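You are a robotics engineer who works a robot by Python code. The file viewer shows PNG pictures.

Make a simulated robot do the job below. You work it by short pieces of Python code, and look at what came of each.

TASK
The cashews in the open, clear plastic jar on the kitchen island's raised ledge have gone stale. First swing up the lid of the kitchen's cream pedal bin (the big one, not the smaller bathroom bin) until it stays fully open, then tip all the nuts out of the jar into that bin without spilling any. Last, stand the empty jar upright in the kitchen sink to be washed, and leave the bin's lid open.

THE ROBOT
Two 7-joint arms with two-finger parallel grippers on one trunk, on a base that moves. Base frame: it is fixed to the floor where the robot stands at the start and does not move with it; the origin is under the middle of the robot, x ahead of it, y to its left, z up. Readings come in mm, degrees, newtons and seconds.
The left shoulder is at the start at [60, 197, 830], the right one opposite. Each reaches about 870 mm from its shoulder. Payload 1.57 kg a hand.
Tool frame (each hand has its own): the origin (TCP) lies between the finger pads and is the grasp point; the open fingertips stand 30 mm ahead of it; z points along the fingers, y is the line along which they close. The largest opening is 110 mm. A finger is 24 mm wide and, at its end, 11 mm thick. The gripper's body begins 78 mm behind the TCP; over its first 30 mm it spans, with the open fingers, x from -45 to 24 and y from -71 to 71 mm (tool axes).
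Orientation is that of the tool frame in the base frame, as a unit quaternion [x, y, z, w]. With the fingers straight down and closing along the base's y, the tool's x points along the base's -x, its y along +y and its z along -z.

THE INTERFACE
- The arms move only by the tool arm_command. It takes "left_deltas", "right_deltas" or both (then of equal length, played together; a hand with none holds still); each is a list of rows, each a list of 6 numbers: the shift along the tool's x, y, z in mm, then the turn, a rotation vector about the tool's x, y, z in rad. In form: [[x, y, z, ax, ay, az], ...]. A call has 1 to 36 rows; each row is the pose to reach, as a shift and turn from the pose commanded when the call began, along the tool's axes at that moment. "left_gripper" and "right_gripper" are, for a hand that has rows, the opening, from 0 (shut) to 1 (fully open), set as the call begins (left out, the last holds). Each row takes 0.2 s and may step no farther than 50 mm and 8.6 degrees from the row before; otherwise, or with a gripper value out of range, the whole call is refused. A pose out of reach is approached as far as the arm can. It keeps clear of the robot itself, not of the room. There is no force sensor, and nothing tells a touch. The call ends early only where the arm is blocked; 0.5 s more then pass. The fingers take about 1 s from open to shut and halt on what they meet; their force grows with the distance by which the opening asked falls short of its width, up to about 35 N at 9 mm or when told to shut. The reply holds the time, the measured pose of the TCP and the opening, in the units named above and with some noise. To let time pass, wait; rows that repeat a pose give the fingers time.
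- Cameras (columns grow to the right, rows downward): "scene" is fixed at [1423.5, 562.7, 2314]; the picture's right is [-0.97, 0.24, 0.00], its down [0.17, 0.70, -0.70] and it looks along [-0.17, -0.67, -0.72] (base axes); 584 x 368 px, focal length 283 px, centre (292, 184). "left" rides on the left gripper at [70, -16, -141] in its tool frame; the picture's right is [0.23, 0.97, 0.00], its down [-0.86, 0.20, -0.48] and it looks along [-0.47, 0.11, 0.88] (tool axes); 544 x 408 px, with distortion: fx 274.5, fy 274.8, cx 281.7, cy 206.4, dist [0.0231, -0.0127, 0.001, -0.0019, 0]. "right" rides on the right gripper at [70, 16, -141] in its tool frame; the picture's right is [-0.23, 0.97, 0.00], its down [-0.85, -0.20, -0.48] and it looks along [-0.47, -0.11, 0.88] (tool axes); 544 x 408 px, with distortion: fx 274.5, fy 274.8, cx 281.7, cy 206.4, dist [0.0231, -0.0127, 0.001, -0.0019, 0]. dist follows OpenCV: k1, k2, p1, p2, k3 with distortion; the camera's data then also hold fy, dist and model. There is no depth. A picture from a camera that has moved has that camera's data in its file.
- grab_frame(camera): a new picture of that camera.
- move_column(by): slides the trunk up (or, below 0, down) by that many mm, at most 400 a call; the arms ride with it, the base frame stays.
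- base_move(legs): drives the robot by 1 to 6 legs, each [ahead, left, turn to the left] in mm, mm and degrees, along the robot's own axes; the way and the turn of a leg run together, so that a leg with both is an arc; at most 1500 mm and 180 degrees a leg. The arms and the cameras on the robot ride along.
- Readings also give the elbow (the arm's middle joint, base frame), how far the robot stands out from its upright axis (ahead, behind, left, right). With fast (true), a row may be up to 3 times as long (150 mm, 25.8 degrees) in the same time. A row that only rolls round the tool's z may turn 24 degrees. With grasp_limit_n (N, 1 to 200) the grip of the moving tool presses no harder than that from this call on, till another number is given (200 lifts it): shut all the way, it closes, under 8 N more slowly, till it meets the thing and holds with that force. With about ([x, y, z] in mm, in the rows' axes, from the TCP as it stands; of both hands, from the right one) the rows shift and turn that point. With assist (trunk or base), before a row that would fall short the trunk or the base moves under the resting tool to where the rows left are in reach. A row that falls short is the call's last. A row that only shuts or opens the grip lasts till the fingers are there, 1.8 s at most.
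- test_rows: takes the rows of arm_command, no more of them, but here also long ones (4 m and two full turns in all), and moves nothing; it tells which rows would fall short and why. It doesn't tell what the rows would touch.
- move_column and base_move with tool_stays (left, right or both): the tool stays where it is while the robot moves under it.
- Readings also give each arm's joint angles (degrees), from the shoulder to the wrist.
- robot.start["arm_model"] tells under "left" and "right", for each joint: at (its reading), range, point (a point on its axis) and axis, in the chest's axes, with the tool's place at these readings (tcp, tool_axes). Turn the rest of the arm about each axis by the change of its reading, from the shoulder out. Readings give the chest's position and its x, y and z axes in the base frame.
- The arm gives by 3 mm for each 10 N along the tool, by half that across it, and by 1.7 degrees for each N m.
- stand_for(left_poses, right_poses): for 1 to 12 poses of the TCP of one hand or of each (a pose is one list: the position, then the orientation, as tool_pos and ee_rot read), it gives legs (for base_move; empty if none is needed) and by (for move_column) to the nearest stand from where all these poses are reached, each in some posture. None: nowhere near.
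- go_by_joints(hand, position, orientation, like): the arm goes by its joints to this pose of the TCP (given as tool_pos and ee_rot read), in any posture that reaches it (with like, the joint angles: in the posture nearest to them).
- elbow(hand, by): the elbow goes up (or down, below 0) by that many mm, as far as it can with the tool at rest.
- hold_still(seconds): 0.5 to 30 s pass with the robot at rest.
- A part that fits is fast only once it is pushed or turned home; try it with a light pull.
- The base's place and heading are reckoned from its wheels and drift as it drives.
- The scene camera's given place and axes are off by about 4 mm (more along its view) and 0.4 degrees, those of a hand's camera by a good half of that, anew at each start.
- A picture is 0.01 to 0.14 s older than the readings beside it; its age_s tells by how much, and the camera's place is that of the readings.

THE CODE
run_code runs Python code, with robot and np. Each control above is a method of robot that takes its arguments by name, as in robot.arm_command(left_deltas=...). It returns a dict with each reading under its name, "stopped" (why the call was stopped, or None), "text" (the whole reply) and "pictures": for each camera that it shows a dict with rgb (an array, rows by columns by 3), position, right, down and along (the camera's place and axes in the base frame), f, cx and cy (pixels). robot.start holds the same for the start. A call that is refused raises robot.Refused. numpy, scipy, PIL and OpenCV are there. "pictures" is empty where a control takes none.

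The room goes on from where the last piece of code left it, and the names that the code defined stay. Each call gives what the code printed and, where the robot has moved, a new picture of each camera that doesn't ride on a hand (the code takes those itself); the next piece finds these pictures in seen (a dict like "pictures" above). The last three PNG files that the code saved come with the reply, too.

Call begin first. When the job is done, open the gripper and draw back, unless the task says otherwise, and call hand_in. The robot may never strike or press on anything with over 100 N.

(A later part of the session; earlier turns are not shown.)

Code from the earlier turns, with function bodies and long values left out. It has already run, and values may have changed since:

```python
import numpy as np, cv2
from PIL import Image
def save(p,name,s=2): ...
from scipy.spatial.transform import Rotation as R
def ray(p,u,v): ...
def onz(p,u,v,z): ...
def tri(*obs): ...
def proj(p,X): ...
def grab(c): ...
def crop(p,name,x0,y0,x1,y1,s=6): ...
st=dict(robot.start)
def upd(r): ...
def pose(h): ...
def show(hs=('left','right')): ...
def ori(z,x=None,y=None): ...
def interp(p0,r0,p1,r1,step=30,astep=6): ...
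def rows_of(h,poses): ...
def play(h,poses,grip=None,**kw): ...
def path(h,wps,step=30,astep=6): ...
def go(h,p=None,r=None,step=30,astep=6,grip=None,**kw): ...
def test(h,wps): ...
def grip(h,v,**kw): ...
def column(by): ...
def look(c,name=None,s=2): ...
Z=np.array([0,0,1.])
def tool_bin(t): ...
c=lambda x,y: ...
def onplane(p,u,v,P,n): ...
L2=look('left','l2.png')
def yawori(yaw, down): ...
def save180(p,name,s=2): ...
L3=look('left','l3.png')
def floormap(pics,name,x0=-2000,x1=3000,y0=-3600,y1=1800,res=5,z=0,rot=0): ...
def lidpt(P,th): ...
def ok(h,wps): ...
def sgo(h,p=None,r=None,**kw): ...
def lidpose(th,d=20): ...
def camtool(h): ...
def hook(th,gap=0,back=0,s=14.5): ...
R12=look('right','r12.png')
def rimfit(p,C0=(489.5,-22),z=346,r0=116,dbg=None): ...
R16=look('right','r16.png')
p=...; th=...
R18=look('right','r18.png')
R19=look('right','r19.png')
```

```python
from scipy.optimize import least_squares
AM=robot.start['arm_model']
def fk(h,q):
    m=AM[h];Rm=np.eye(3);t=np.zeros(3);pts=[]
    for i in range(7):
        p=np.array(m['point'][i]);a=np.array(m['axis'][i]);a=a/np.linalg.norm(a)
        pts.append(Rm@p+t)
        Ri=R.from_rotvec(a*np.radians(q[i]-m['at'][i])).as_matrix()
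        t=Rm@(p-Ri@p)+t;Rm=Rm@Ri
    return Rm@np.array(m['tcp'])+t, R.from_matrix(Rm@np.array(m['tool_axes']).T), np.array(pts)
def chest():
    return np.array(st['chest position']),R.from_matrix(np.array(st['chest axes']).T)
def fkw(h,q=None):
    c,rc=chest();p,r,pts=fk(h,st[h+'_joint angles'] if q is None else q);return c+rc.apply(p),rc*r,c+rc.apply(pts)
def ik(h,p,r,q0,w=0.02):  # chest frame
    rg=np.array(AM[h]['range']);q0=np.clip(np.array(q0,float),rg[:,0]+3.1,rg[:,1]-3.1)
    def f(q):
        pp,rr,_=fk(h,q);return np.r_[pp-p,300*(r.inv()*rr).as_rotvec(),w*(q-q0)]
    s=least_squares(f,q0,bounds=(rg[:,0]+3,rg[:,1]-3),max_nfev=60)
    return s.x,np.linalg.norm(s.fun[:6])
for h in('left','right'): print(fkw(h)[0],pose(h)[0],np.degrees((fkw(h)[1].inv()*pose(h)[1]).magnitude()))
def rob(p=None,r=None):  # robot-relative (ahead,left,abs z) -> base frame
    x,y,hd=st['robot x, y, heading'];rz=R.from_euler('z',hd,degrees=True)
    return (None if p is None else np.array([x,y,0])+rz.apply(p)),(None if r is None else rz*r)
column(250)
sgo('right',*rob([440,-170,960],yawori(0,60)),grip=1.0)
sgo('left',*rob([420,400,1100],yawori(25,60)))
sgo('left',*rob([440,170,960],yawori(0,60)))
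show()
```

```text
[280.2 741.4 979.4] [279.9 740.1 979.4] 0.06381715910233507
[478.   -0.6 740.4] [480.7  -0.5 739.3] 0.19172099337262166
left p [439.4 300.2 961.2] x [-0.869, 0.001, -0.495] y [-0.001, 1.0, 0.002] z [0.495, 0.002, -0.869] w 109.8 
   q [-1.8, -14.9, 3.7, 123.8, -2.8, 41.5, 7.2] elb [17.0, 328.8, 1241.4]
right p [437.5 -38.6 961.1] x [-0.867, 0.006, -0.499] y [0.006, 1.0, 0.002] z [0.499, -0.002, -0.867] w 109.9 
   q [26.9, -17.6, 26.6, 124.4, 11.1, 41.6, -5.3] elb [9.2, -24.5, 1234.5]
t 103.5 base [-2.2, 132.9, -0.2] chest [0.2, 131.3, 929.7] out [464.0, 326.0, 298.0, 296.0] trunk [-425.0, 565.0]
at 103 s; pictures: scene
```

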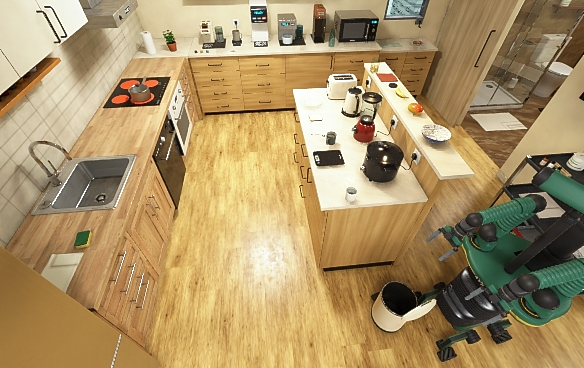

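```python
RA=-7.8
U=np.array([np.cos(np.radians(RA)),np.sin(np.radians(RA)),0]);V=np.array([-U[1],U[0],0])
def room(u,v,z=0): return U*u+V*v+Z*z
def toroom(P): P=np.array(P,float); return np.array([P@U,P@V,P[2]])
def where():
    x,y,h=st['robot x, y, heading'];print('base room',toroom([x,y,0])[:2],'room heading',round(h-RA,1),'out',st['stands out'])
def shift_to(P,**kw):
    x,y,h=st['robot x, y, heading'];d=R.from_euler('z',-h,degrees=True).apply([P[0]-x,P[1]-y,0])
    n=int(np.ceil(np.linalg.norm(d)/1400))
    r=upd(robot.base_move(legs=[[float(d[0]/n),float(d[1]/n),0]]*n,**kw)); 
    if r.get('stopped'): print(r['text'])
    where(); return r
def turn_to(hd,**kw):
    d=(hd-st['robot x, y, heading'][2]+180)%360-180
    r=upd(robot.base_move(legs=[[0,0,float(d)]],**kw))
    if r.get('stopped'): print(r['text'])
    where(); return r
shift_to([-200,290])
turn_to(RA-90)
show()
La=look('left');Ra=look('right')
```

```text
base room [-238.1  260.7] room heading 7.7 out [464.0, 327.0, 306.0, 306.0]
base room [-234.2  259.9] room heading -90.6 out [464.0, 327.0, 295.0, 296.0]
left p [ -96.2 -167.9  961.4] x [0.125, 0.86, -0.495] y [0.99, -0.143, 0.001] z [-0.069, -0.49, -0.869] w 109.8 
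   q [-1.8, -14.9, 3.6, 123.8, -2.7, 41.5, 7.1] elb [-8.0, 251.5, 1239.7]
right p [-432.4 -118.4  960.1] x [0.129, 0.856, -0.501] y [0.989, -0.148, 0.002] z [-0.073, -0.496, -0.865] w 109.9 
   q [26.8, -17.7, 26.5, 124.5, 11.2, 41.6, -5.4] elb [-352.7, 302.1, 1235.4]
t 110.4 base [-196.8, 289.3, -98.4] chest [-201.1, 289.8, 929.9] out [464.0, 327.0, 295.0, 296.0] trunk [-426.0, 564.0]
at 110 s; pictures: scene, left.png, right.png
```

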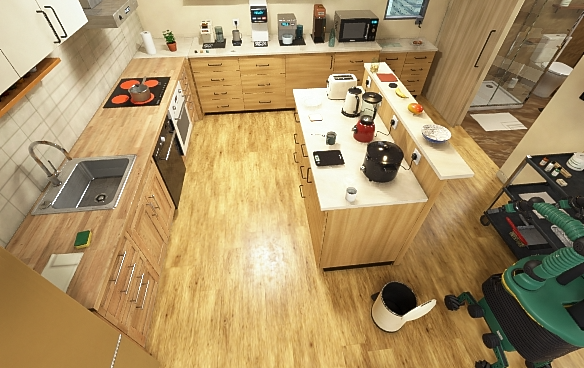

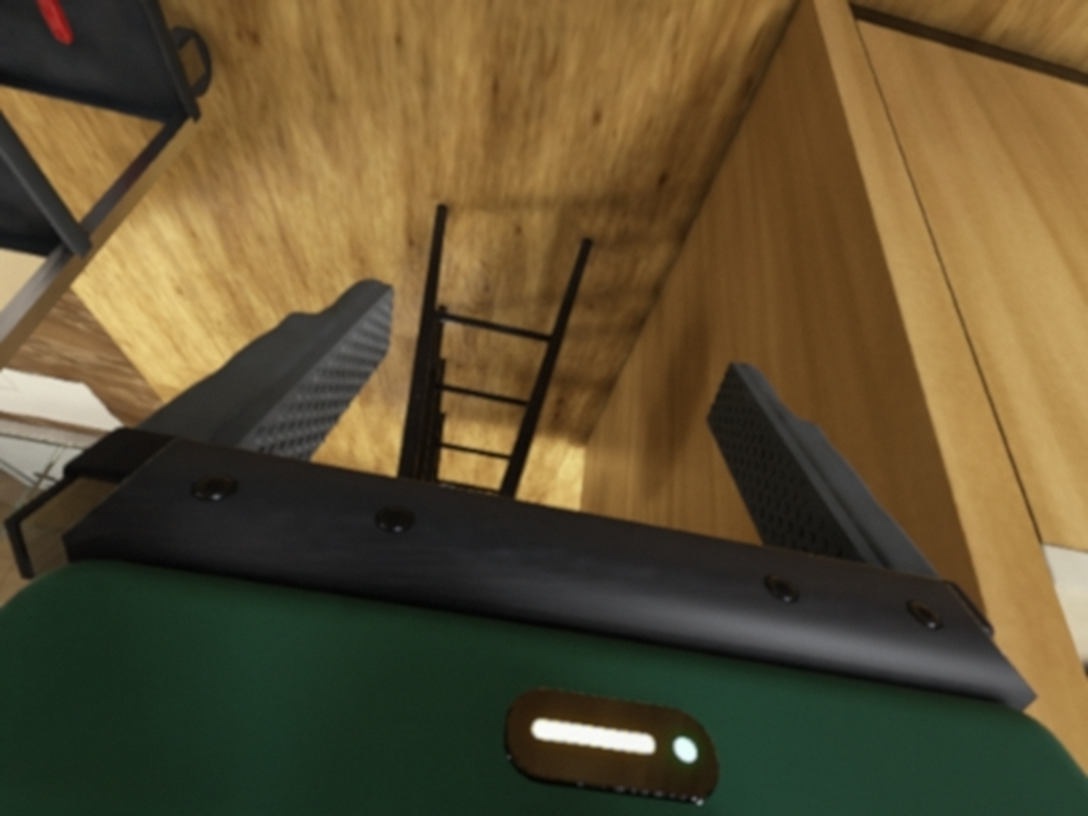

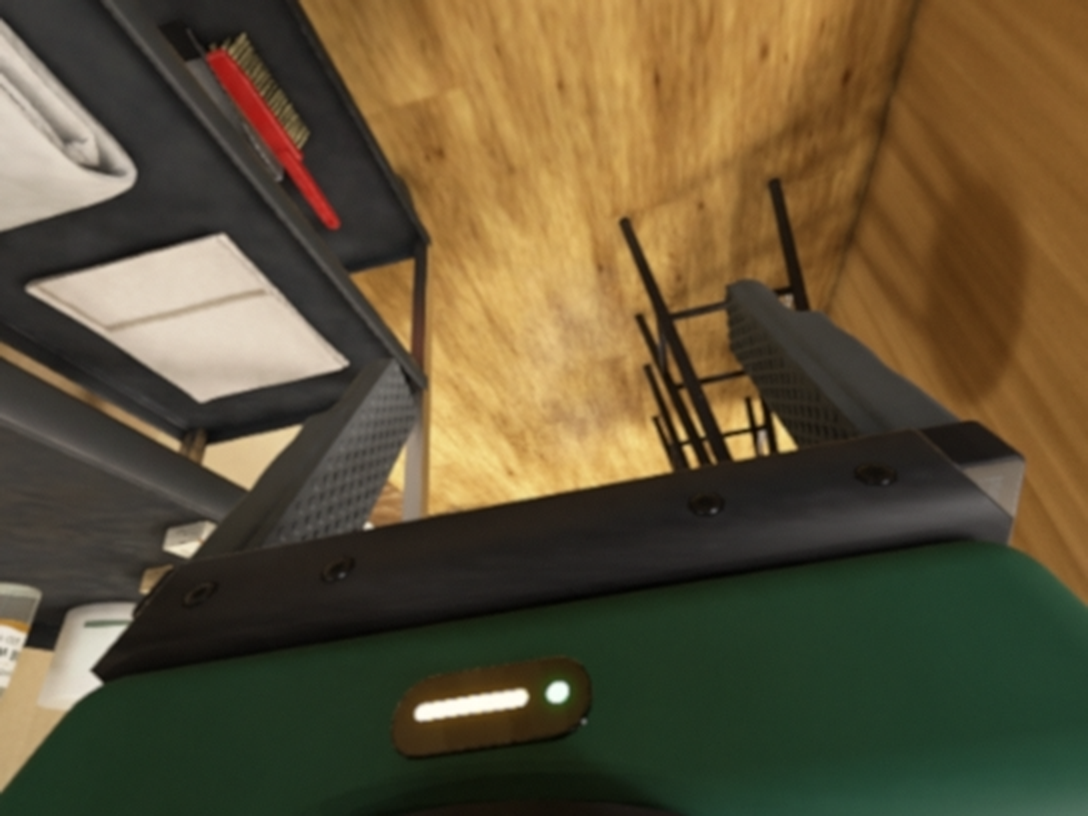

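```python
def rr(p,u,v,z=0): return toroom(onz(p,u/2,v/2,z))
print('stool legs L',rr(La,442,205),rr(La,588,240),rr(La,442,306),rr(La,442,360),rr(La,442,412))
print('stool legs R',rr(Ra,624,219),rr(Ra,774,180),rr(Ra,639,315),rr(Ra,647,365),rr(Ra,656,417))
print('cart corner',toroom(tri((La,197/2,117/2),(Ra,429/2,241/2))[0]),toroom(tri((La,88/2,250/2),(Ra,425/2,385/2))[0]))
print('wheel',rr(La,208,65,40))
print('island wall',rr(La,800,5),rr(La,587,445),rr(La,700,215))
column(350)
sgo('left',*rob([440,150,1360],yawori(0,45)))
sgo('right',*rob([440,-150,1360],yawori(0,45)))
Lb=grab('left');Rb=grab('right');save(Lb,'left.png');save(Rb,'right.png')
show()
```

```text
stool legs L [-323.5 -930.     0. ] [  24.1 -931.4    0. ] [ -322.9 -1277.2     0. ] [ -322.1 -1538.      0. ] [ -321.  -1869.1     0. ]
stool legs R [-316.4 -932.4    0. ] [  28.6 -930.4    0. ] [ -313.7 -1279.6     0. ] [ -311.1 -1532.      0. ] [ -305.2 -1879.      0. ]
cart corner [-702.3 -714.2  183.2] [-710.6 -726.8  508.9]
wheel [-744.  -708.2   40. ]
island wall [ 242.9 -387.     0. ] [  247.5 -1905.7     0. ] [ 247.4 -794.4    0. ]
left hand would fall short: row 1 (row 1: joint 2 at its end (1 is at the shoulder); short by 37.0 mm and 11.0 degrees; another posture of the arm reaches the last pose; with assist the robot looks for a place from which the rows are in reach)
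Traceback (most recent call last):
  File "code31", line 9, in <module>
    sgo('left',*rob([440,150,1360],yawori(0,45)))
    ~~~^^^^^^^^^^^^^^^^^^^^^^^^^^^^^^^^^^^^^^^^^^
  File "code14", line 10, in sgo
    raise RuntimeError('not reachable')
RuntimeError: not reachable
at 115 s; pictures: scene
```

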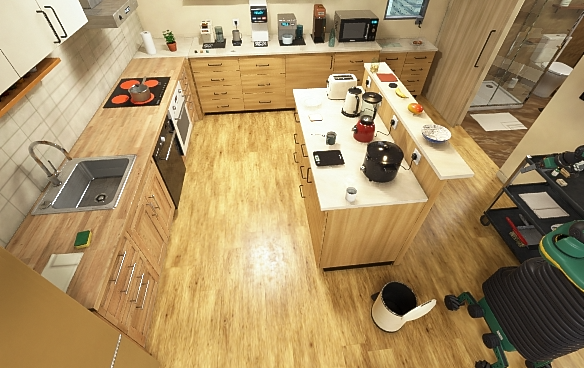

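```python
b=np.array([-2.2,132.9,0])
for nm,p,uv,z in [('front wheel outer-front',R19,(716,150),50),('front wheel outer-back',R19,(806,145),50),('front wheel inner',R19,(716,195),50),
                  ('front wheel R12',R12,(742,100),50),('front wheel R12',R12,(855,90),50),('rear wheel',R19,(1060,125),50)]:
    print(nm,onz(p,uv[0]/2,uv[1]/2,z)-b)
print('hub outer',tri((R19,940/2,152/2),(R16,1005/2,140/2))[0]-b)
Sb=grab('scene')
crop(Sb,'c1.png',424,208,584,368,6)
turn_to(0)
shift_to([-200,420])
Lb=look('left');Rb=look('right')
show()
```

```text
front wheel outer-front [ 284.2 -239.9   50. ]
front wheel outer-back [ 163.5 -236.7   50. ]
front wheel inner [ 282.6 -182.6   50. ]
front wheel R12 [ 286.8 -235.9   50. ]
front wheel R12 [ 162.9 -235.7   50. ]
rear wheel [-166.8 -236.1   50. ]
hub outer [ 107.5 -207.8  259.3]
base room [-235.4  258.2] room heading 8.1 out [464.0, 326.0, 306.0, 306.0]
base room [-255.9  395.2] room heading 8.4 out [464.0, 330.0, 307.0, 286.0]
left p [ 233.9  625.8 1307.4] x [-0.869, -0.02, -0.495] y [-0.011, 1.0, -0.021] z [0.495, -0.013, -0.869] w 109.8 
   q [-1.8, -15.1, 3.7, 123.4, -2.7, 42.0, 7.2] elb [-192.4, 623.7, 1587.4]
right p [ 235.2  284.3 1313.6] x [-0.866, -0.014, -0.5] y [-0.005, 1.0, -0.02] z [0.5, -0.015, -0.866] w 109.9 
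   q [27.1, -17.9, 26.5, 124.2, 11.4, 42.1, -5.8] elb [-190.4, 275.8, 1581.4]
t 121.6 base [-199.9, 426.3, 0.6] chest [-202.6, 451.8, 1276.6] out [464.0, 330.0, 307.0, 286.0] trunk [-773.0, 217.0]
at 122 s; pictures: scene, c1.png, left.png, right.png
```

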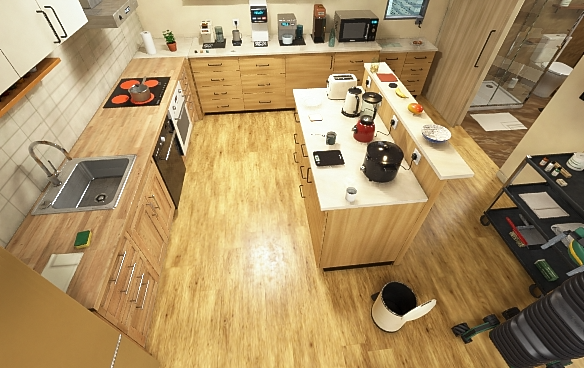

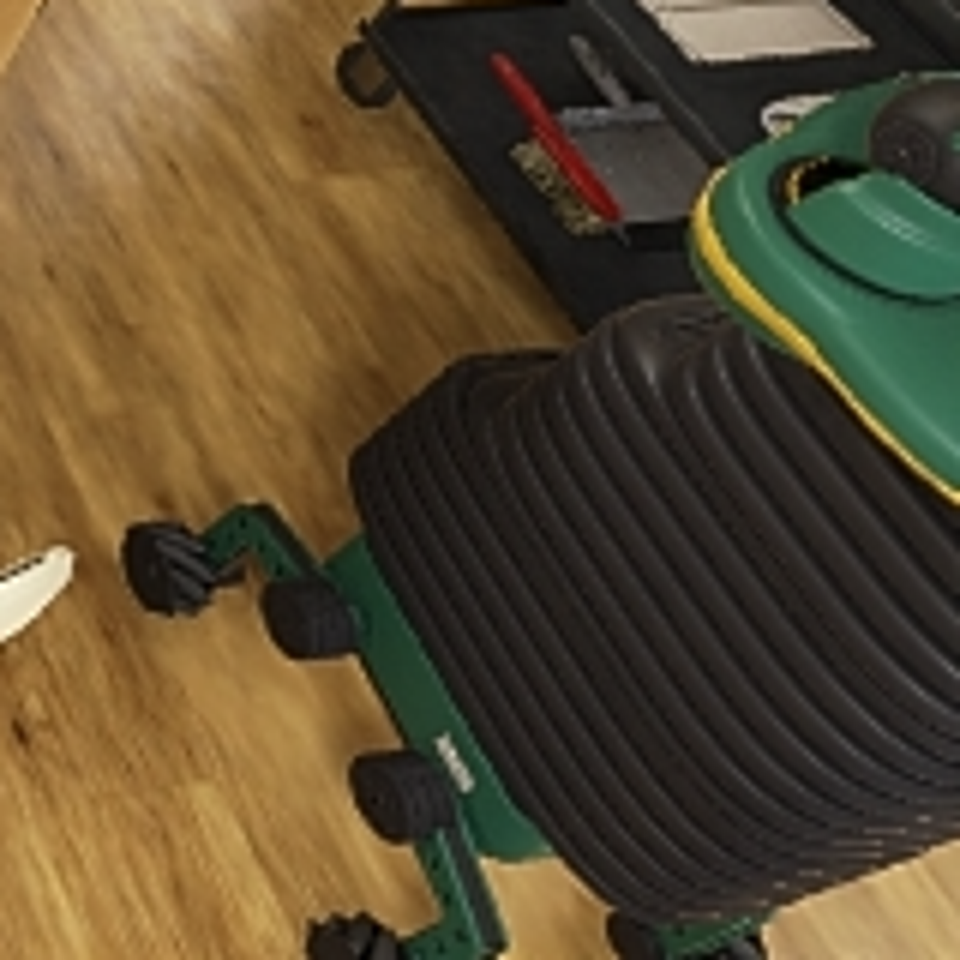

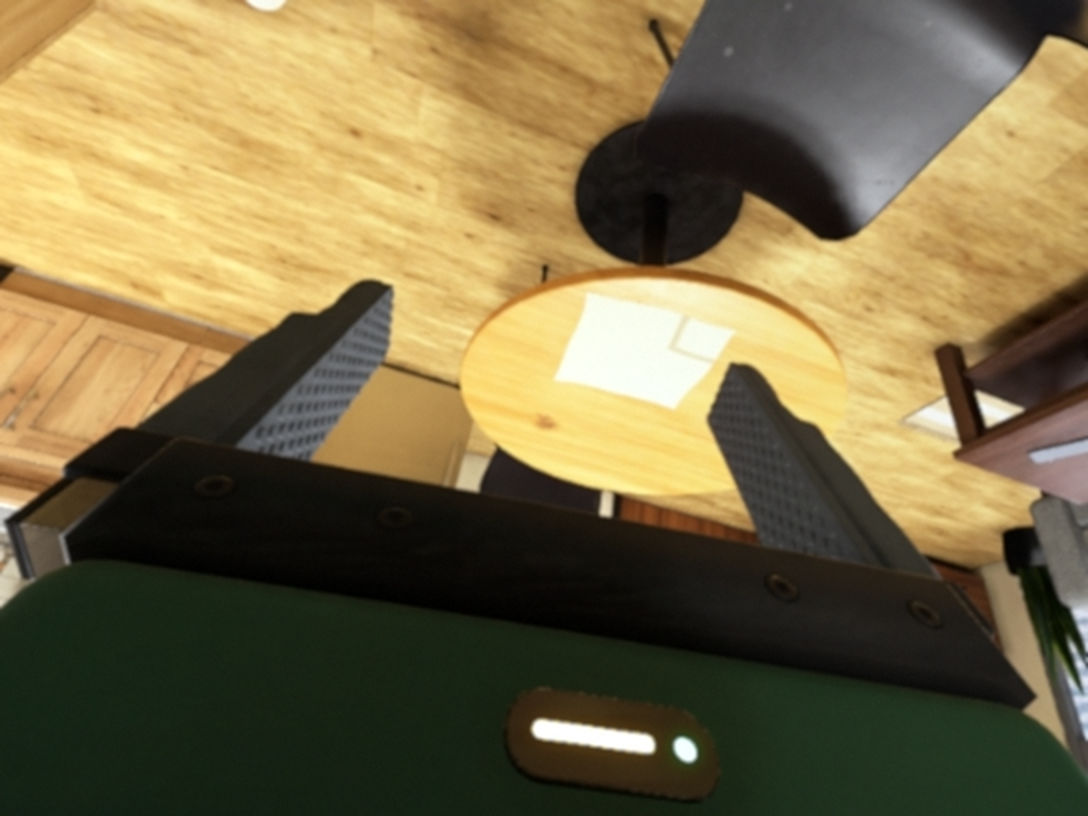

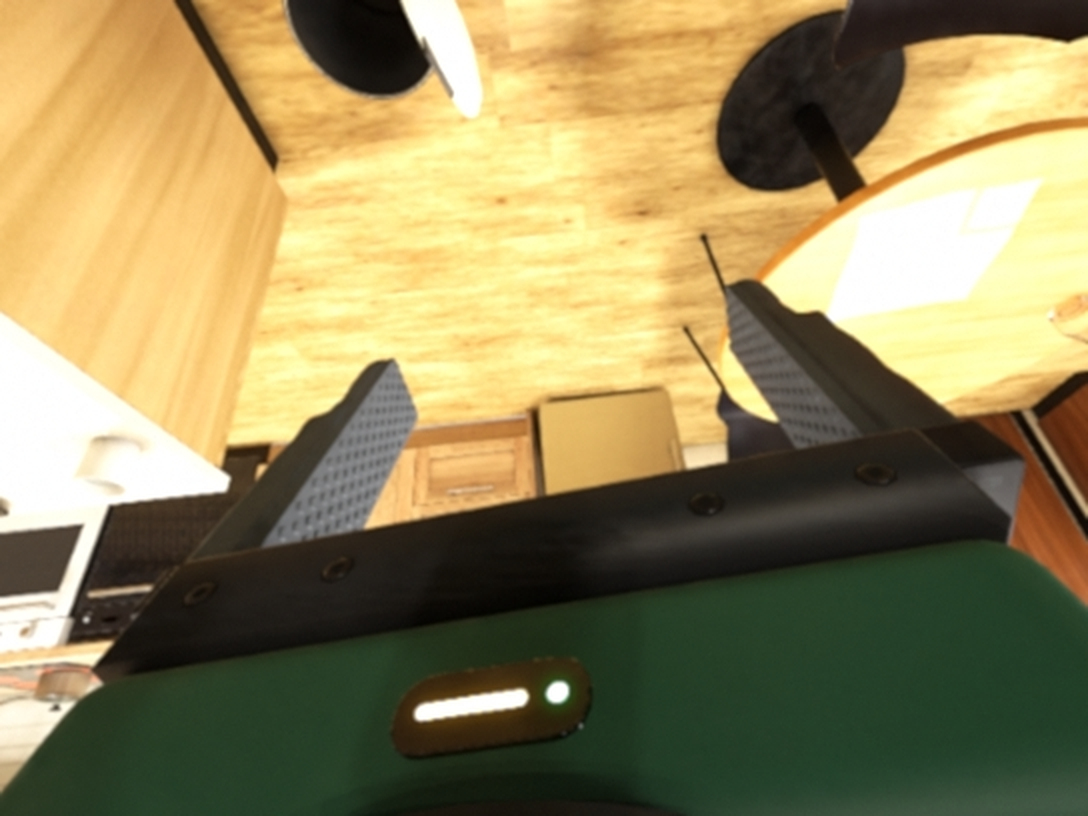

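```python
upd(robot.hold_still(seconds=2)); show()
sgo('left',*rob([480,170,1300],yawori(0,88)))
sgo('right',*rob([480,-170,1300],yawori(0,88)))
upd(robot.hold_still(seconds=1))
Lc=look('left');Rc=look('right'); show()
```

```text
left p [ 234.1  595.9 1312. ] x [-0.868, -0.005, -0.497] y [-0.007, 1.0, 0.002] z [0.497, 0.005, -0.868] w 109.8 
   q [-1.8, -15.1, 3.8, 123.4, -2.8, 42.1, 7.2] elb [-188.4, 623.0, 1586.4]
right p [ 235.3  256.3 1311. ] x [-0.866, -0.001, -0.5] y [-0.003, 1.0, 0.003] z [0.5, 0.004, -0.866] w 109.9 
   q [27.0, -17.8, 26.4, 124.2, 11.4, 42.1, -5.7] elb [-190.0, 271.8, 1584.5]
t 123.6 base [-202.2, 423.6, 0.4] chest [-201.3, 422.2, 1277.2] out [464.0, 325.0, 307.0, 290.0] trunk [-773.0, 217.0]
left p [ 277.   602.1 1298.3] x [-0.999, -0.01, -0.036] y [-0.01, 1.0, -0.004] z [0.036, -0.004, -0.999] w 109.8 
   q [-1.6, 12.4, 2.2, 89.8, -0.4, 75.6, 3.9] elb [-46.0, 621.7, 1575.3]
right p [ 274.8  258.9 1299.5] x [-0.999, -0.014, -0.034] y [-0.014, 1.0, -0.0] z [0.034, 0.0, -0.999] w 109.9 
   q [25.0, 13.2, 34.3, 91.1, -8.1, 76.0, 10.1] elb [-42.1, 208.4, 1573.2]
t 128.4 base [-207.0, 427.7, 0.5] chest [-201.2, 425.9, 1278.2] out [524.0, 325.0, 307.0, 286.0] trunk [-773.0, 217.0]
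at 128 s; pictures: scene, left.png, right.png
```

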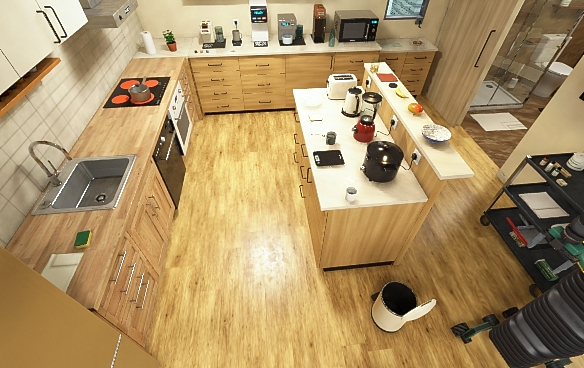

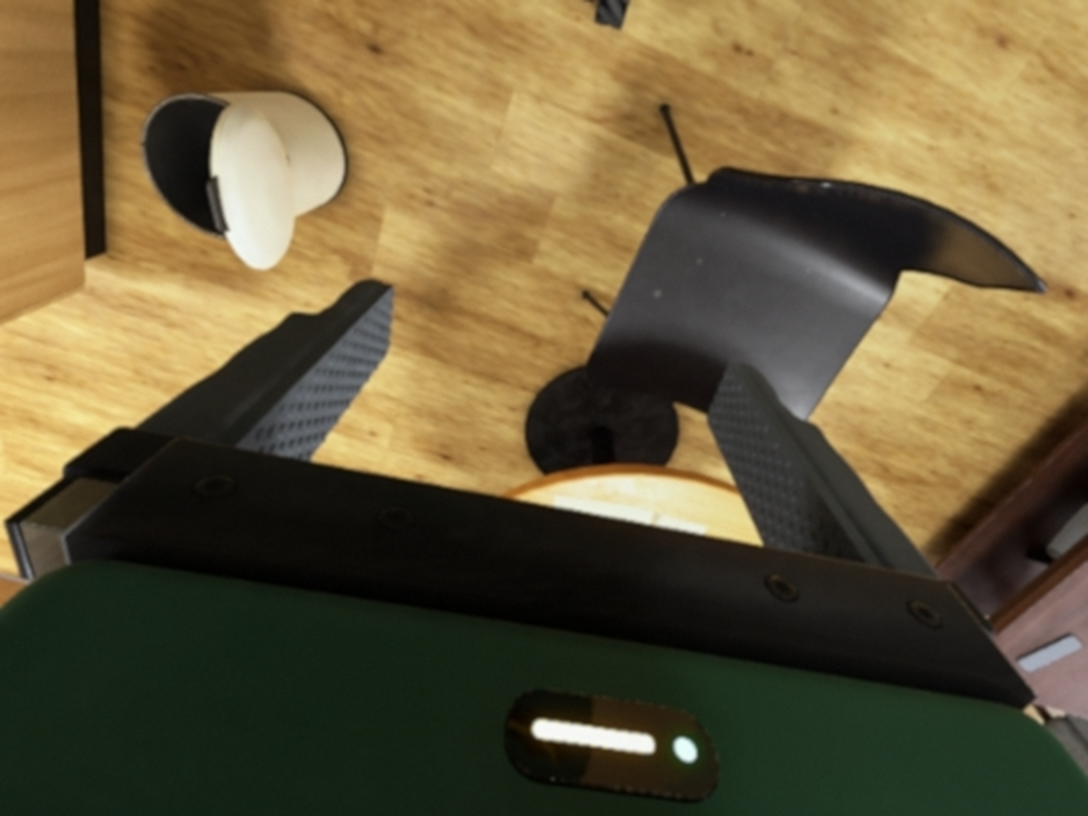

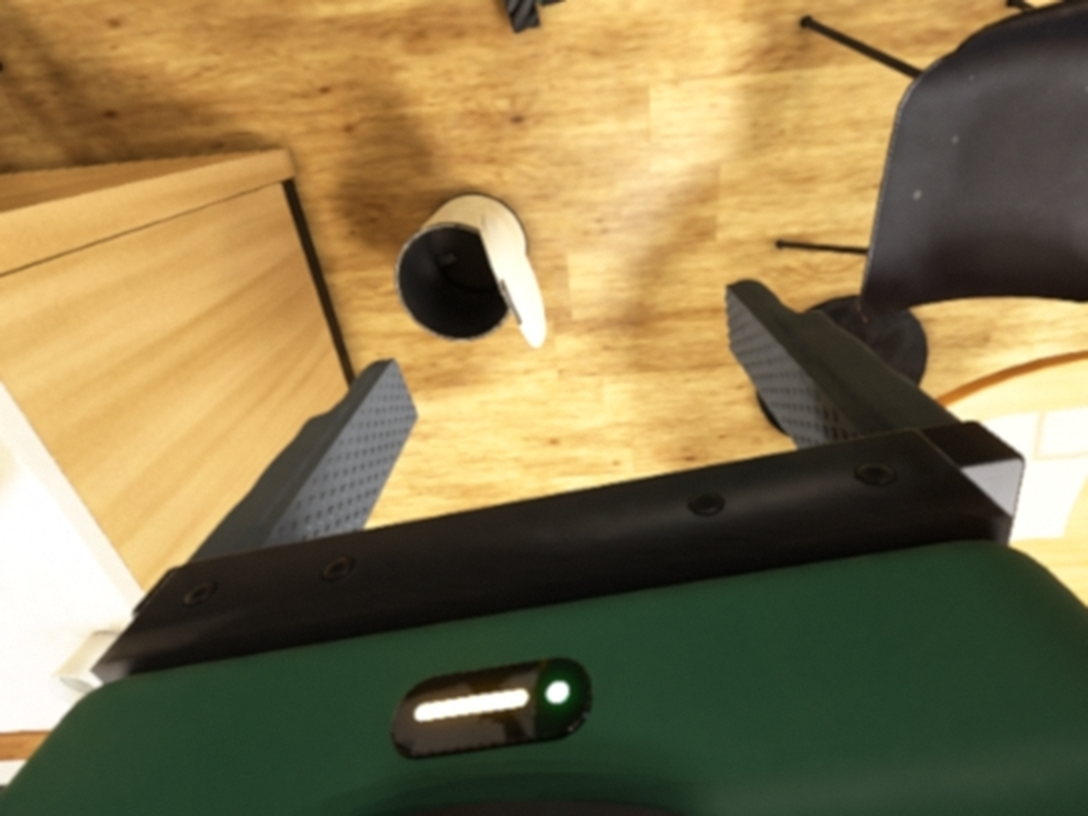

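```python
def T2(*o): return tri(*[(p,u/2-.25,v/2-.25) for p,u,v in o])
def Z2(p,u,v,z=0): return onz(p,u/2-.25,v/2-.25,z)
print('chair legs',Z2(Lc,665,107),Z2(Rc,806,22),Z2(Lc,587,294),Z2(Rc,780,245))
print('seat corner',T2((Lc,586,372),(Rc,862,310)))
print('seat side',Z2(Lc,625,280,450),Z2(Lc,668,198,460),Z2(Lc,718,169,750))
print('tab',T2((Lc,218,205),(Rc,510,300)))
print('lid far side',T2((Lc,262,268),(Rc,537,347)))
print('lid dome', Z2(Rc,541,300,500),Z2(Rc,530,265,480))
def circ(P):
    P=np.array(P)[:,:2];s=np.linalg.lstsq(np.c_[2*P,np.ones(len(P))],(P**2).sum(1),rcond=None)[0];return s[:2],np.sqrt(s[2]+s[:2]@s[:2])
for z in (700,730,760):
    print(z,circ([Z2(L3,*uv,z) for uv in[(514,400),(600,322),(790,288),(950,318),(1030,390),(600,482)]]),
      circ([Z2(Lb,*uv,z) for uv in[(461,378),(520,303),(640,277),(770,305),(846,385),(560,472),(670,494)]]),
      circ([Z2(L2,*uv,z) for uv in[(168,352),(420,358),(600,402),(706,458),(620,487)]]))
print('disc',circ([Z2(Lc,*uv,10) for uv in[(526,430),(545,383),(678,430),(665,462),(540,468)]]))
print('chair2 legs',Z2(Rb,704,238),Z2(Rb,686,329),Z2(L3,566,207),Z2(L3,489,289))
print('bin base',circ([Z2(Lc,*uv,10) for uv in[(346,160),(335,122),(300,96),(335,195)]]), rimfit(Rc))
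print('own wheels',Z2(Lc,597,22,60)-[-207,427.7,0],Z2(Lc,621,27,60)-[-207,427.7,0],Z2(Rc,514,31,60)-[-207,427.7,0])
# own column seen from the scene camera
Sc=grab('scene'); crop(Sc,'c1.png',424,208,584,368,6)
```

```text
chair legs [187.6 802.4   0. ] [195.9 811.3   0. ] [652.3 742.4   0. ] [660.2 748.6   0. ]
seat corner (array([647.4, 725.9, 495.4]), [2.163821801235429, 2.1638218012352737])
seat side [469.1 753.7 450. ] [316.1 781.2 460. ] [238.9 768.2 750. ]
tab (array([459.3, 134.3, 613.9]), [2.079604623800717, 2.0796046238006887])
lid far side (array([583.3, 142.1, 512.5]), [1.8810584584313919, 1.8810584584310903])
lid dome [504.8 168.7 500. ] [445.8 162.7 480. ]
700 (array([1131.4,  945.6]), np.float64(426.7002325581855)) (array([1118.1,  918.5]), np.float64(414.1205545343117)) (array([1252.7, 1052.9]), np.float64(508.00968185831914))
730 (array([1084.8,  903.3]), np.float64(399.7507441860885)) (array([1074.4,  905.1]), np.float64(396.27053063196985)) (array([1117. ,  935.1]), np.float64(428.5503989816238))
760 (array([1038.2,  861. ]), np.float64(372.8012558139945)) (array([1030.6,  891.8]), np.float64(378.42050672963006)) (array([981.2, 817.4]), np.float64(349.09111610493295))
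disc (array([1057.9,  895.7]), np.float64(235.4425046989362))
chair2 legs [1432.7  650.6    0. ] [1889.2  589.9    0. ] [1430.   628.9    0. ] [1886.3  561.     0. ]
bin base (array([481.7, -11.6]), np.float64(119.0116439427047)) (array([487.6, -10.1]), np.float64(113.4), 43, np.float64(0.66))
own wheels [285.2 181.7  60. ] [281.6 231.6  60. ] [ 289.5 -226.2   60. ]
at 128 s; pictures: c1.png
```

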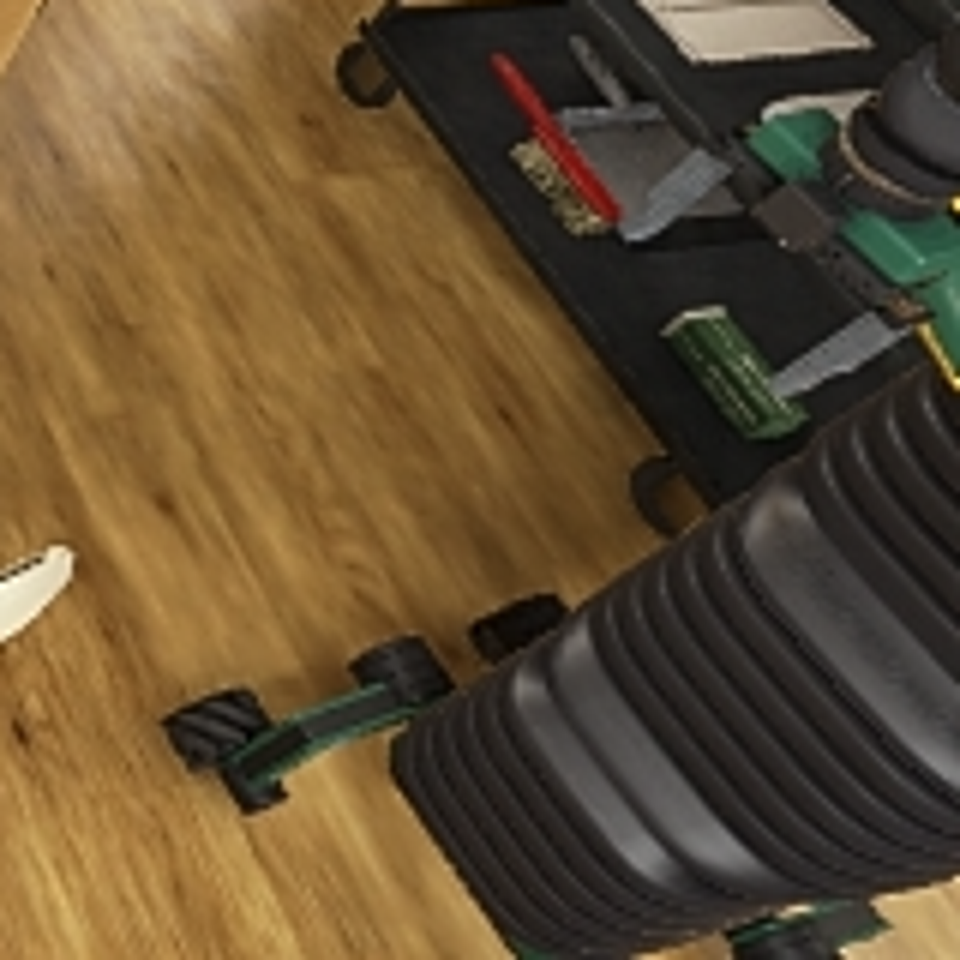

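```python
def torob(P):
    x,y,hd=st['robot x, y, heading'];return R.from_euler('z',-hd,degrees=True).apply(np.array(P)-[x,y,0])
sgo('right',*rob([520,-150,1150],ori([-0.1,0,-1],x=[-0.7,-0.7,0])))
sgo('right',*rob([430,-60,1020],ori([-0.35,-0.3,-1],x=[0.3,-1,0])))
upd(robot.hold_still(seconds=1))
Rd=look('right'); show(); print(torob(Rd['position']))
```

```text
left p [ 277.7  603.9 1298.4] x [-0.999, -0.01, -0.036] y [-0.01, 1.0, -0.004] z [0.036, -0.004, -0.999] w 109.8 
   q [-1.6, 12.3, 2.2, 89.9, -0.4, 75.6, 3.9] elb [-43.9, 619.5, 1575.4]
right p [ 221.4  373.4 1018.8] x [0.354, -0.922, 0.154] y [-0.88, -0.273, 0.389] z [-0.317, -0.273, -0.908] w 109.9 
   q [3.0, 57.8, 41.5, 90.5, -40.0, 74.2, -55.5] elb [135.3, 239.6, 1419.6]
t 134.9 base [-207.0, 427.7, 0.5] chest [-199.8, 427.7, 1277.3] out [562.0, 325.0, 307.0, 286.0] trunk [-773.0, 217.0]
[ 483.9  -90.7 1163.9]
at 135 s; pictures: scene, right.png
```

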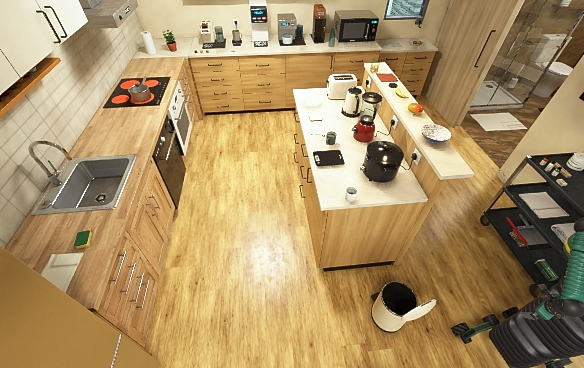

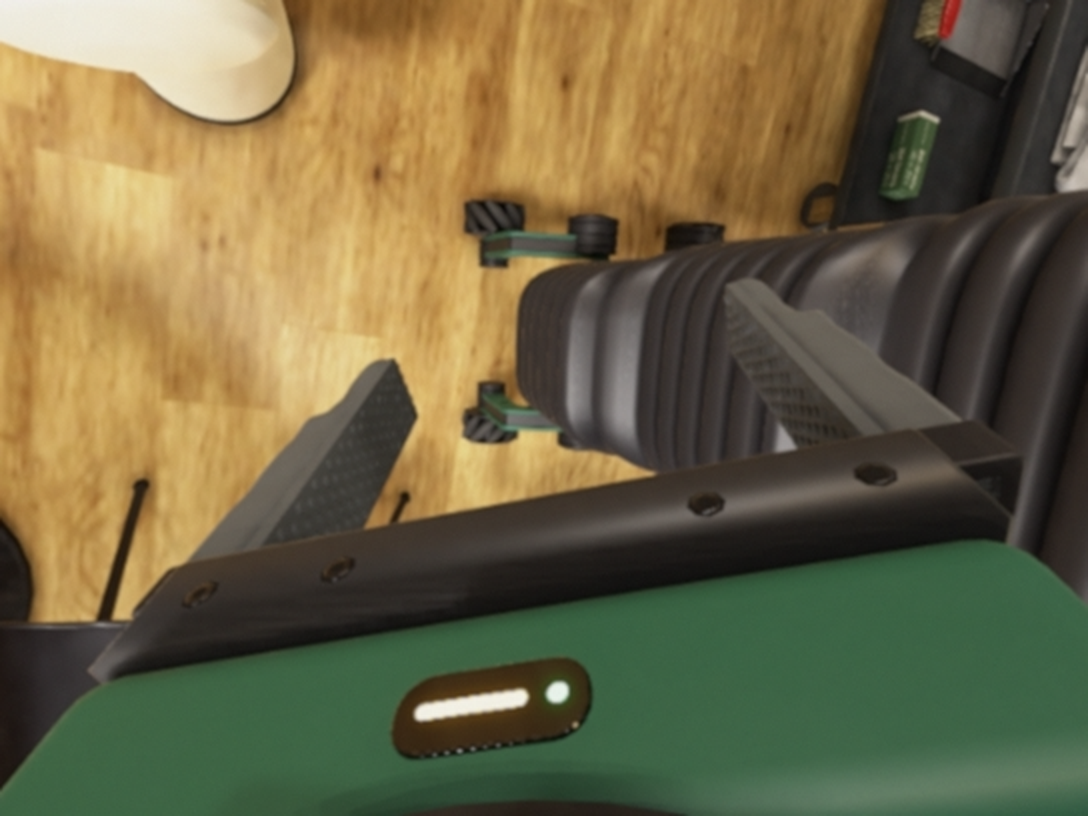

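```python
def inrob(P,b): return R.from_euler('z',-b[2],degrees=True).apply(np.array(P)-[b[0],b[1],0])
img=np.full((900,900,3),255,np.uint8)
def pt(P): return (int(450+P[0]),int(450-P[1]))
for g in range(-400,401,100):
    cv2.line(img,pt((g,-450)),pt((g,450)),(220,220,220),1);cv2.line(img,pt((-450,g)),pt((450,g)),(220,220,220),1)
    cv2.putText(img,str(g),pt((g,-440)),0,0.4,(0,0,0));cv2.putText(img,str(g),pt((-448,g)),0,0.4,(0,0,0))
def sil(p,u,v,b,col):
    o,d=ray(p,u,v);a=inrob(o,b);e=inrob(o+d*4000,b);cv2.line(img,pt(a),pt(e),col,1)
bc=[-204,427.7,0.5];bb=[-198,289.3,-98.4]
for uv in[(700,250),(900,222),(1040,197),(590,450),(655,468)]: sil(Rd,uv[0]/2,uv[1]/2,bc,(255,0,0))
for uv in[(500,663),(700,528),(900,400),(800,925),(930,885)]: sil(Sc,424+uv[0]/6,208+uv[1]/6,bc,(0,140,0))
for uv in[(430,385),(580,330),(620,310),(760,910),(860,860),(950,815)]: sil(Sb,424+uv[0]/6,208+uv[1]/6,bb,(0,0,255))
Image.fromarray(img).save('c1.png')
for z in(300,350,400): print(z,inrob(Z2(Rd,518,340,z),bc),inrob(Z2(R19,800,380,z),[-2.2,132.9,-0.2]),inrob(Z2(R16,867,380,z),[-2.2,132.9,-0.2]))
```

```text
300 [238.7  -4.1 300. ] [242.9  13.7 300. ] [244.5  -7.7 300. ]
350 [252.7  -9.1 350. ] [262.4  -3.2 350. ] [265.8  -9.4 350. ]
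400 [266.7 -14.1 400. ] [282.  -20.1 400. ] [287.2 -11.1 400. ]
at 135 s; pictures: c1.png
```

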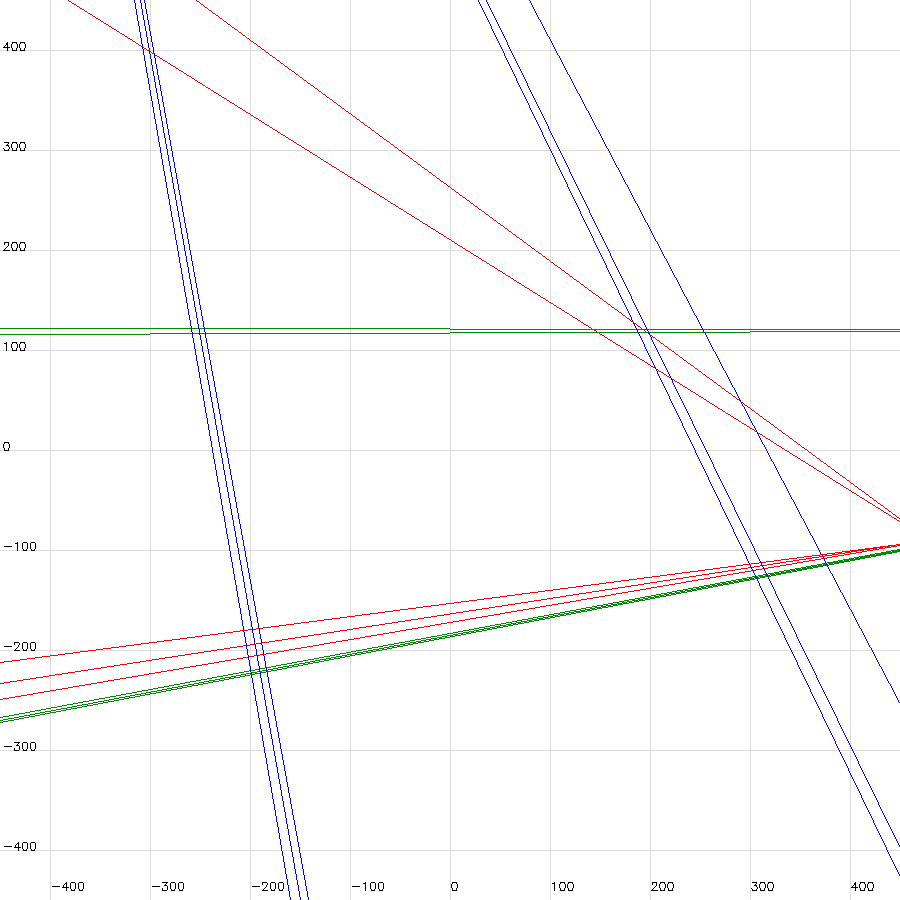

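```python
def seg(a,b,n=20): return np.linspace(a,b,n)
def cir(c,r,n=90): a=np.linspace(0,2*np.pi,n);return np.c_[c[0]+r*np.cos(a),c[1]+r*np.sin(a)]
low=np.vstack([cir((487,-12),126),cir((1058,896),238),seg((192,800),(656,738)),seg((1430,630),(1888,565)),seg((245,-410),(940,-500))])
mid=np.vstack([seg((340,115),(470,170)),seg((470,170),(520,172)),seg((520,172),(592,150)),seg((239,765),(647,722)),cir((1075,903),400),seg((1430,615),(1888,555)),seg((245,-400),(970,-485))])
def clear(x,y,h):
    c,s=np.cos(np.radians(h)),np.sin(np.radians(h));out=[]
    for P,(hx,hy) in((low,(290,240)),(mid,(250,160))):
        Q=(P-[x,y])@np.array([[c,-s],[s,c]]);d=np.abs(Q)-[hx,hy]
        out.append((np.linalg.norm(np.maximum(d,0),axis=1)+np.minimum(d.max(1),0)).min())
    return out
for h in(-8,-12,-16,-20):
    print('h',h)
    for x in range(-100,1500,150):
        ys=np.arange(-200,600,5);cl=[min(clear(x,y,h)) for y in ys];i=int(np.argmax(cl));print((x,int(ys[i]),int(cl[i])),end=' ')
    print()
```

```text
h -8
(-100, 370, 223) (50, 445, 130) (200, 470, 80) (350, 455, 77) (500, 425, 68) (650, 375, 35) (800, 345, 30) (950, -190, 67) (1100, -75, 199) (1250, 5, 303) (1400, -10, 324) 
h -12
(-100, 375, 234) (50, 445, 133) (200, 475, 73) (350, 455, 62) (500, 430, 65) (650, 375, 46) (800, 340, 43) (950, -180, 71) (1100, -85, 198) (1250, -10, 303) (1400, -25, 326) 
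h -16
(-100, 375, 244) (50, 445, 140) (200, 475, 65) (350, 455, 45) (500, 420, 52) (650, 380, 55) (800, 340, 57) (950, -175, 73) (1100, -90, 194) (1250, -25, 302) (1400, -40, 329) 
h -20
(-100, 380, 254) (50, 445, 142) (200, 475, 62) (350, 455, 26) (500, 415, 39) (650, 380, 58) (800, 335, 67) (950, -170, 73) (1100, -100, 190) (1250, -35, 302) (1400, -55, 335)
at 135 s; pictures: none, as the robot has not moved
```

```python
sgo('right',*rob([520,-150,1150],ori([-0.1,0,-1],x=[-0.7,-0.7,0])))
sgo('right',*rob([440,-170,1300],yawori(0,80)))
sgo('left',*rob([440,170,1300],yawori(0,80)))
column(-150)
W=[(-200,428,0),(60,460,-8),(340,457,-8),(500,425,-11),(650,378,-18),(800,325,-20),(950,220,-20),(1150,70,-20),(1450,-80,-20)]
for a,b in zip(W,W[1:]): print(b,int(min(min(clear(*p)) for p in np.linspace(a,b,15))))
def leg_to(x,y,h):
    X,Y,Hd=st['robot x, y, heading'];dh=(h-Hd+180)%360-180
    # arc leg: constant body-frame velocity
    d=R.from_euler('z',-(Hd+dh/2),degrees=True).apply([x-X,y-Y,0]);a=np.radians(dh)/2
    if abs(a)>1e-4: d=d*a/np.sin(a)
    r=upd(robot.base_move(legs=[[float(d[0]),float(d[1]),float(dh)]]))
    if r.get('stopped'): print(r['text'])
    print('base',st['robot x, y, heading'],'clear',np.round(clear(*st['robot x, y, heading'])),'t',st['t']);return r
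leg_to(*W[1])
upd(robot.hold_still(seconds=1.5))
Rc2=look('right');Lc2=look('left');print(rimfit(Rc2)); show()
```

```text
(60, 460, -8) 115
(340, 457, -8) 66
(500, 425, -11) 65
(650, 378, -18) 54
(800, 325, -20) 54
(950, 220, -20) 23
(1150, 70, -20) 25
(1450, -80, -20) 185
base [67.7, 458.0, -7.9] clear [116. 156.] t 146.4
(array([491.5,  -6.4]), np.float64(114.3), 44, np.float64(0.47))
left p [ 518.9  568.8 1151.6] x [-0.977, 0.132, -0.168] y [0.134, 0.991, -0.003] z [0.166, -0.025, -0.986] w 109.8 
   q [-0.8, -2.3, 3.5, 107.5, -0.6, 65.1, 4.7] elb [177.3, 637.9, 1439.5]
right p [ 476.   232.7 1149.8] x [-0.976, 0.13, -0.174] y [0.132, 0.991, 0.002] z [0.172, -0.021, -0.985] w 109.9 
   q [32.8, -2.6, 36.7, 107.8, 0.9, 64.2, 3.4] elb [127.1, 259.2, 1439.1]
t 147.9 base [67.5, 457.9, -7.9] chest [70.0, 457.6, 1127.7] out [465.0, 321.0, 307.0, 298.0] trunk [-623.0, 367.0]
at 148 s; pictures: scene, right.png, left.png
```

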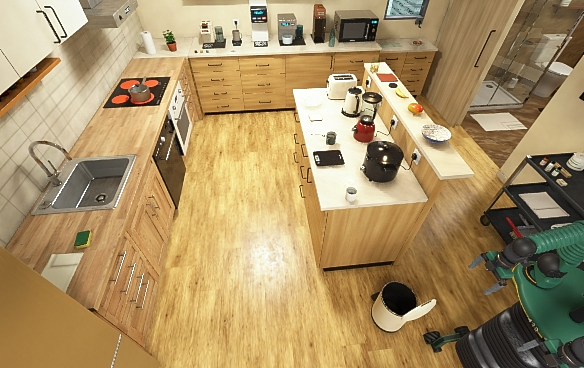

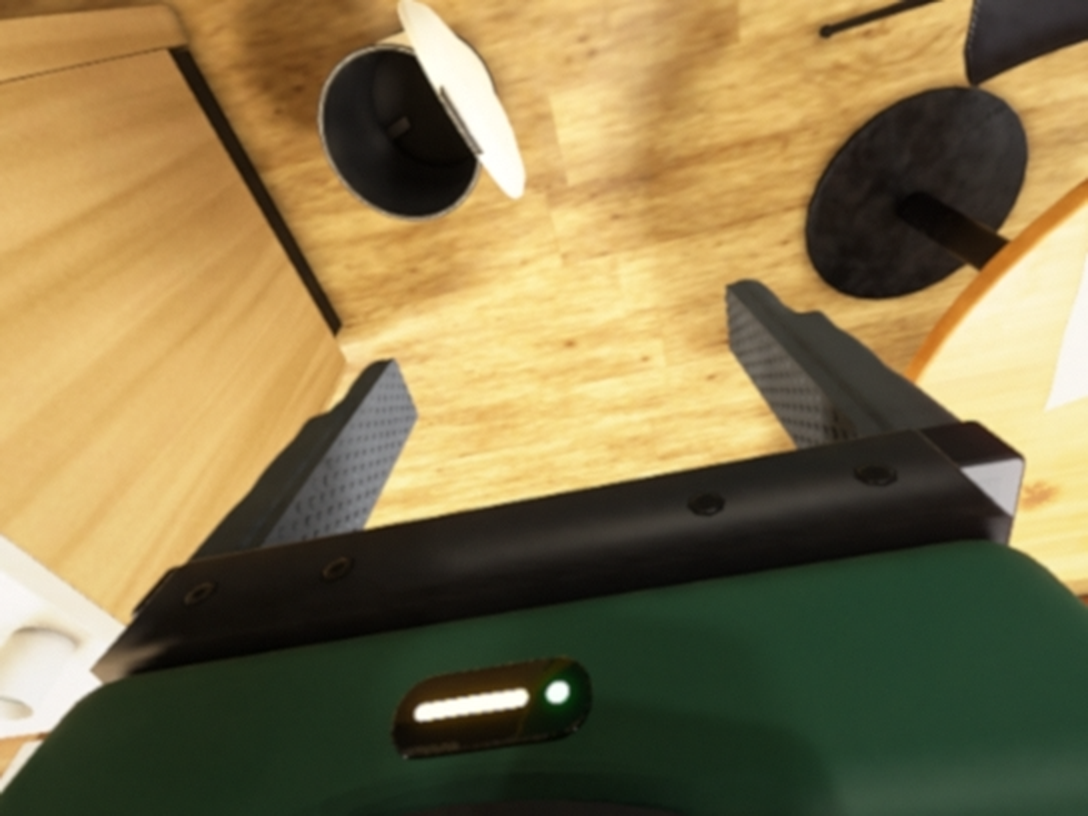

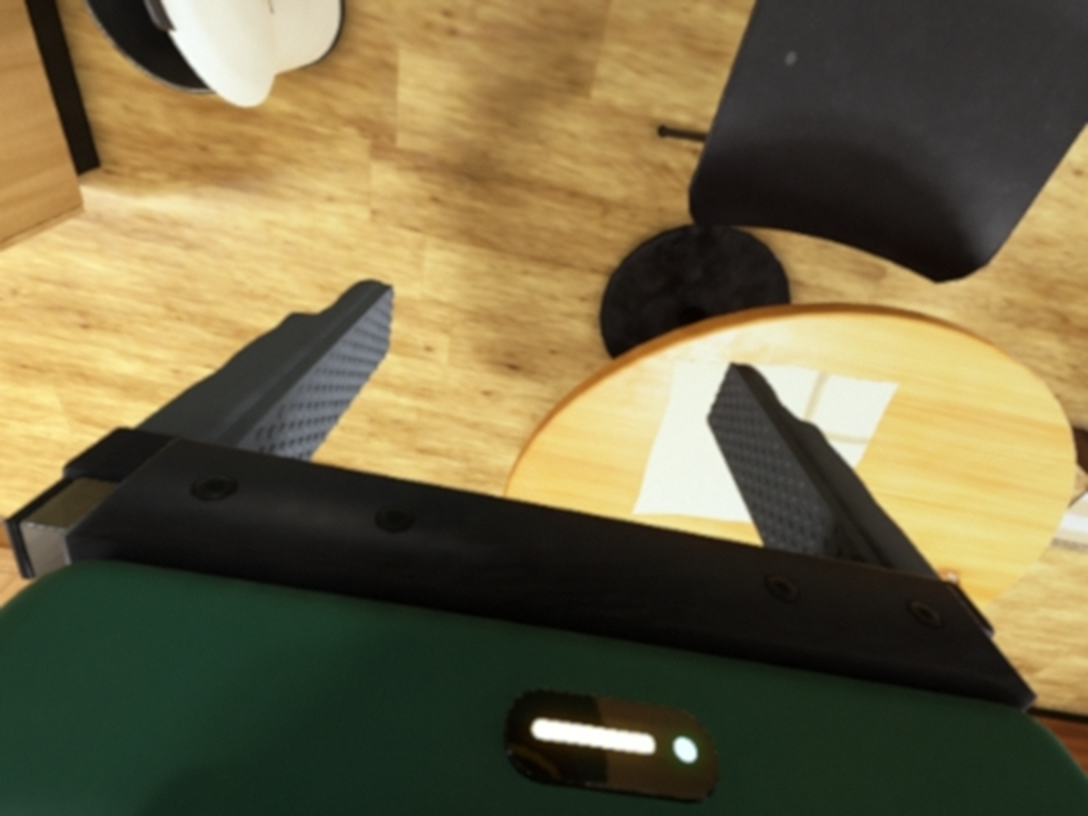

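```python
print(Z2(Lc2,663,131),Z2(Rc2,826,32),circ([Z2(Lc2,*uv,730) for uv in[(507,490),(600,377),(720,326),(850,311),(1000,350),(1076,450)]]))
low[:90]+=[4,5];mid[:60]+=[4,5]
W=[(68,458,-8),(340,460,-8),(500,430,-11),(650,382,-18),(800,335,-21),(950,272,-22),(1150,160,-22),(1450,-50,-22)]
for a,b in zip(W,W[1:]): print(b,int(min(min(clear(*p)) for p in np.linspace(a,b,15))))
leg_to(*W[1])
S1=grab('scene');crop(S1,'c1.png',344,228,524,368,5)
leg_to(*W[2])
S1=grab('scene');crop(S1,'c2.png',344,228,524,368,5)
Lc3=look('left')
```

```text
[655.3 744.3   0. ] [656.2 754.2   0. ] (array([1079.9,  911.8]), np.float64(405.04554601204967))
(340, 460, -8) 62
(500, 430, -11) 64
(650, 382, -18) 52
(800, 335, -21) 53
(950, 272, -22) 63
(1150, 160, -22) 67
(1450, -50, -22) 110
base [337.5, 462.4, -7.9] clear [74. 97.] t 150.5
base [507.2, 427.4, -11.0] clear [64. 69.] t 152.6
at 153 s; pictures: scene, c1.png, c2.png, left.png
```

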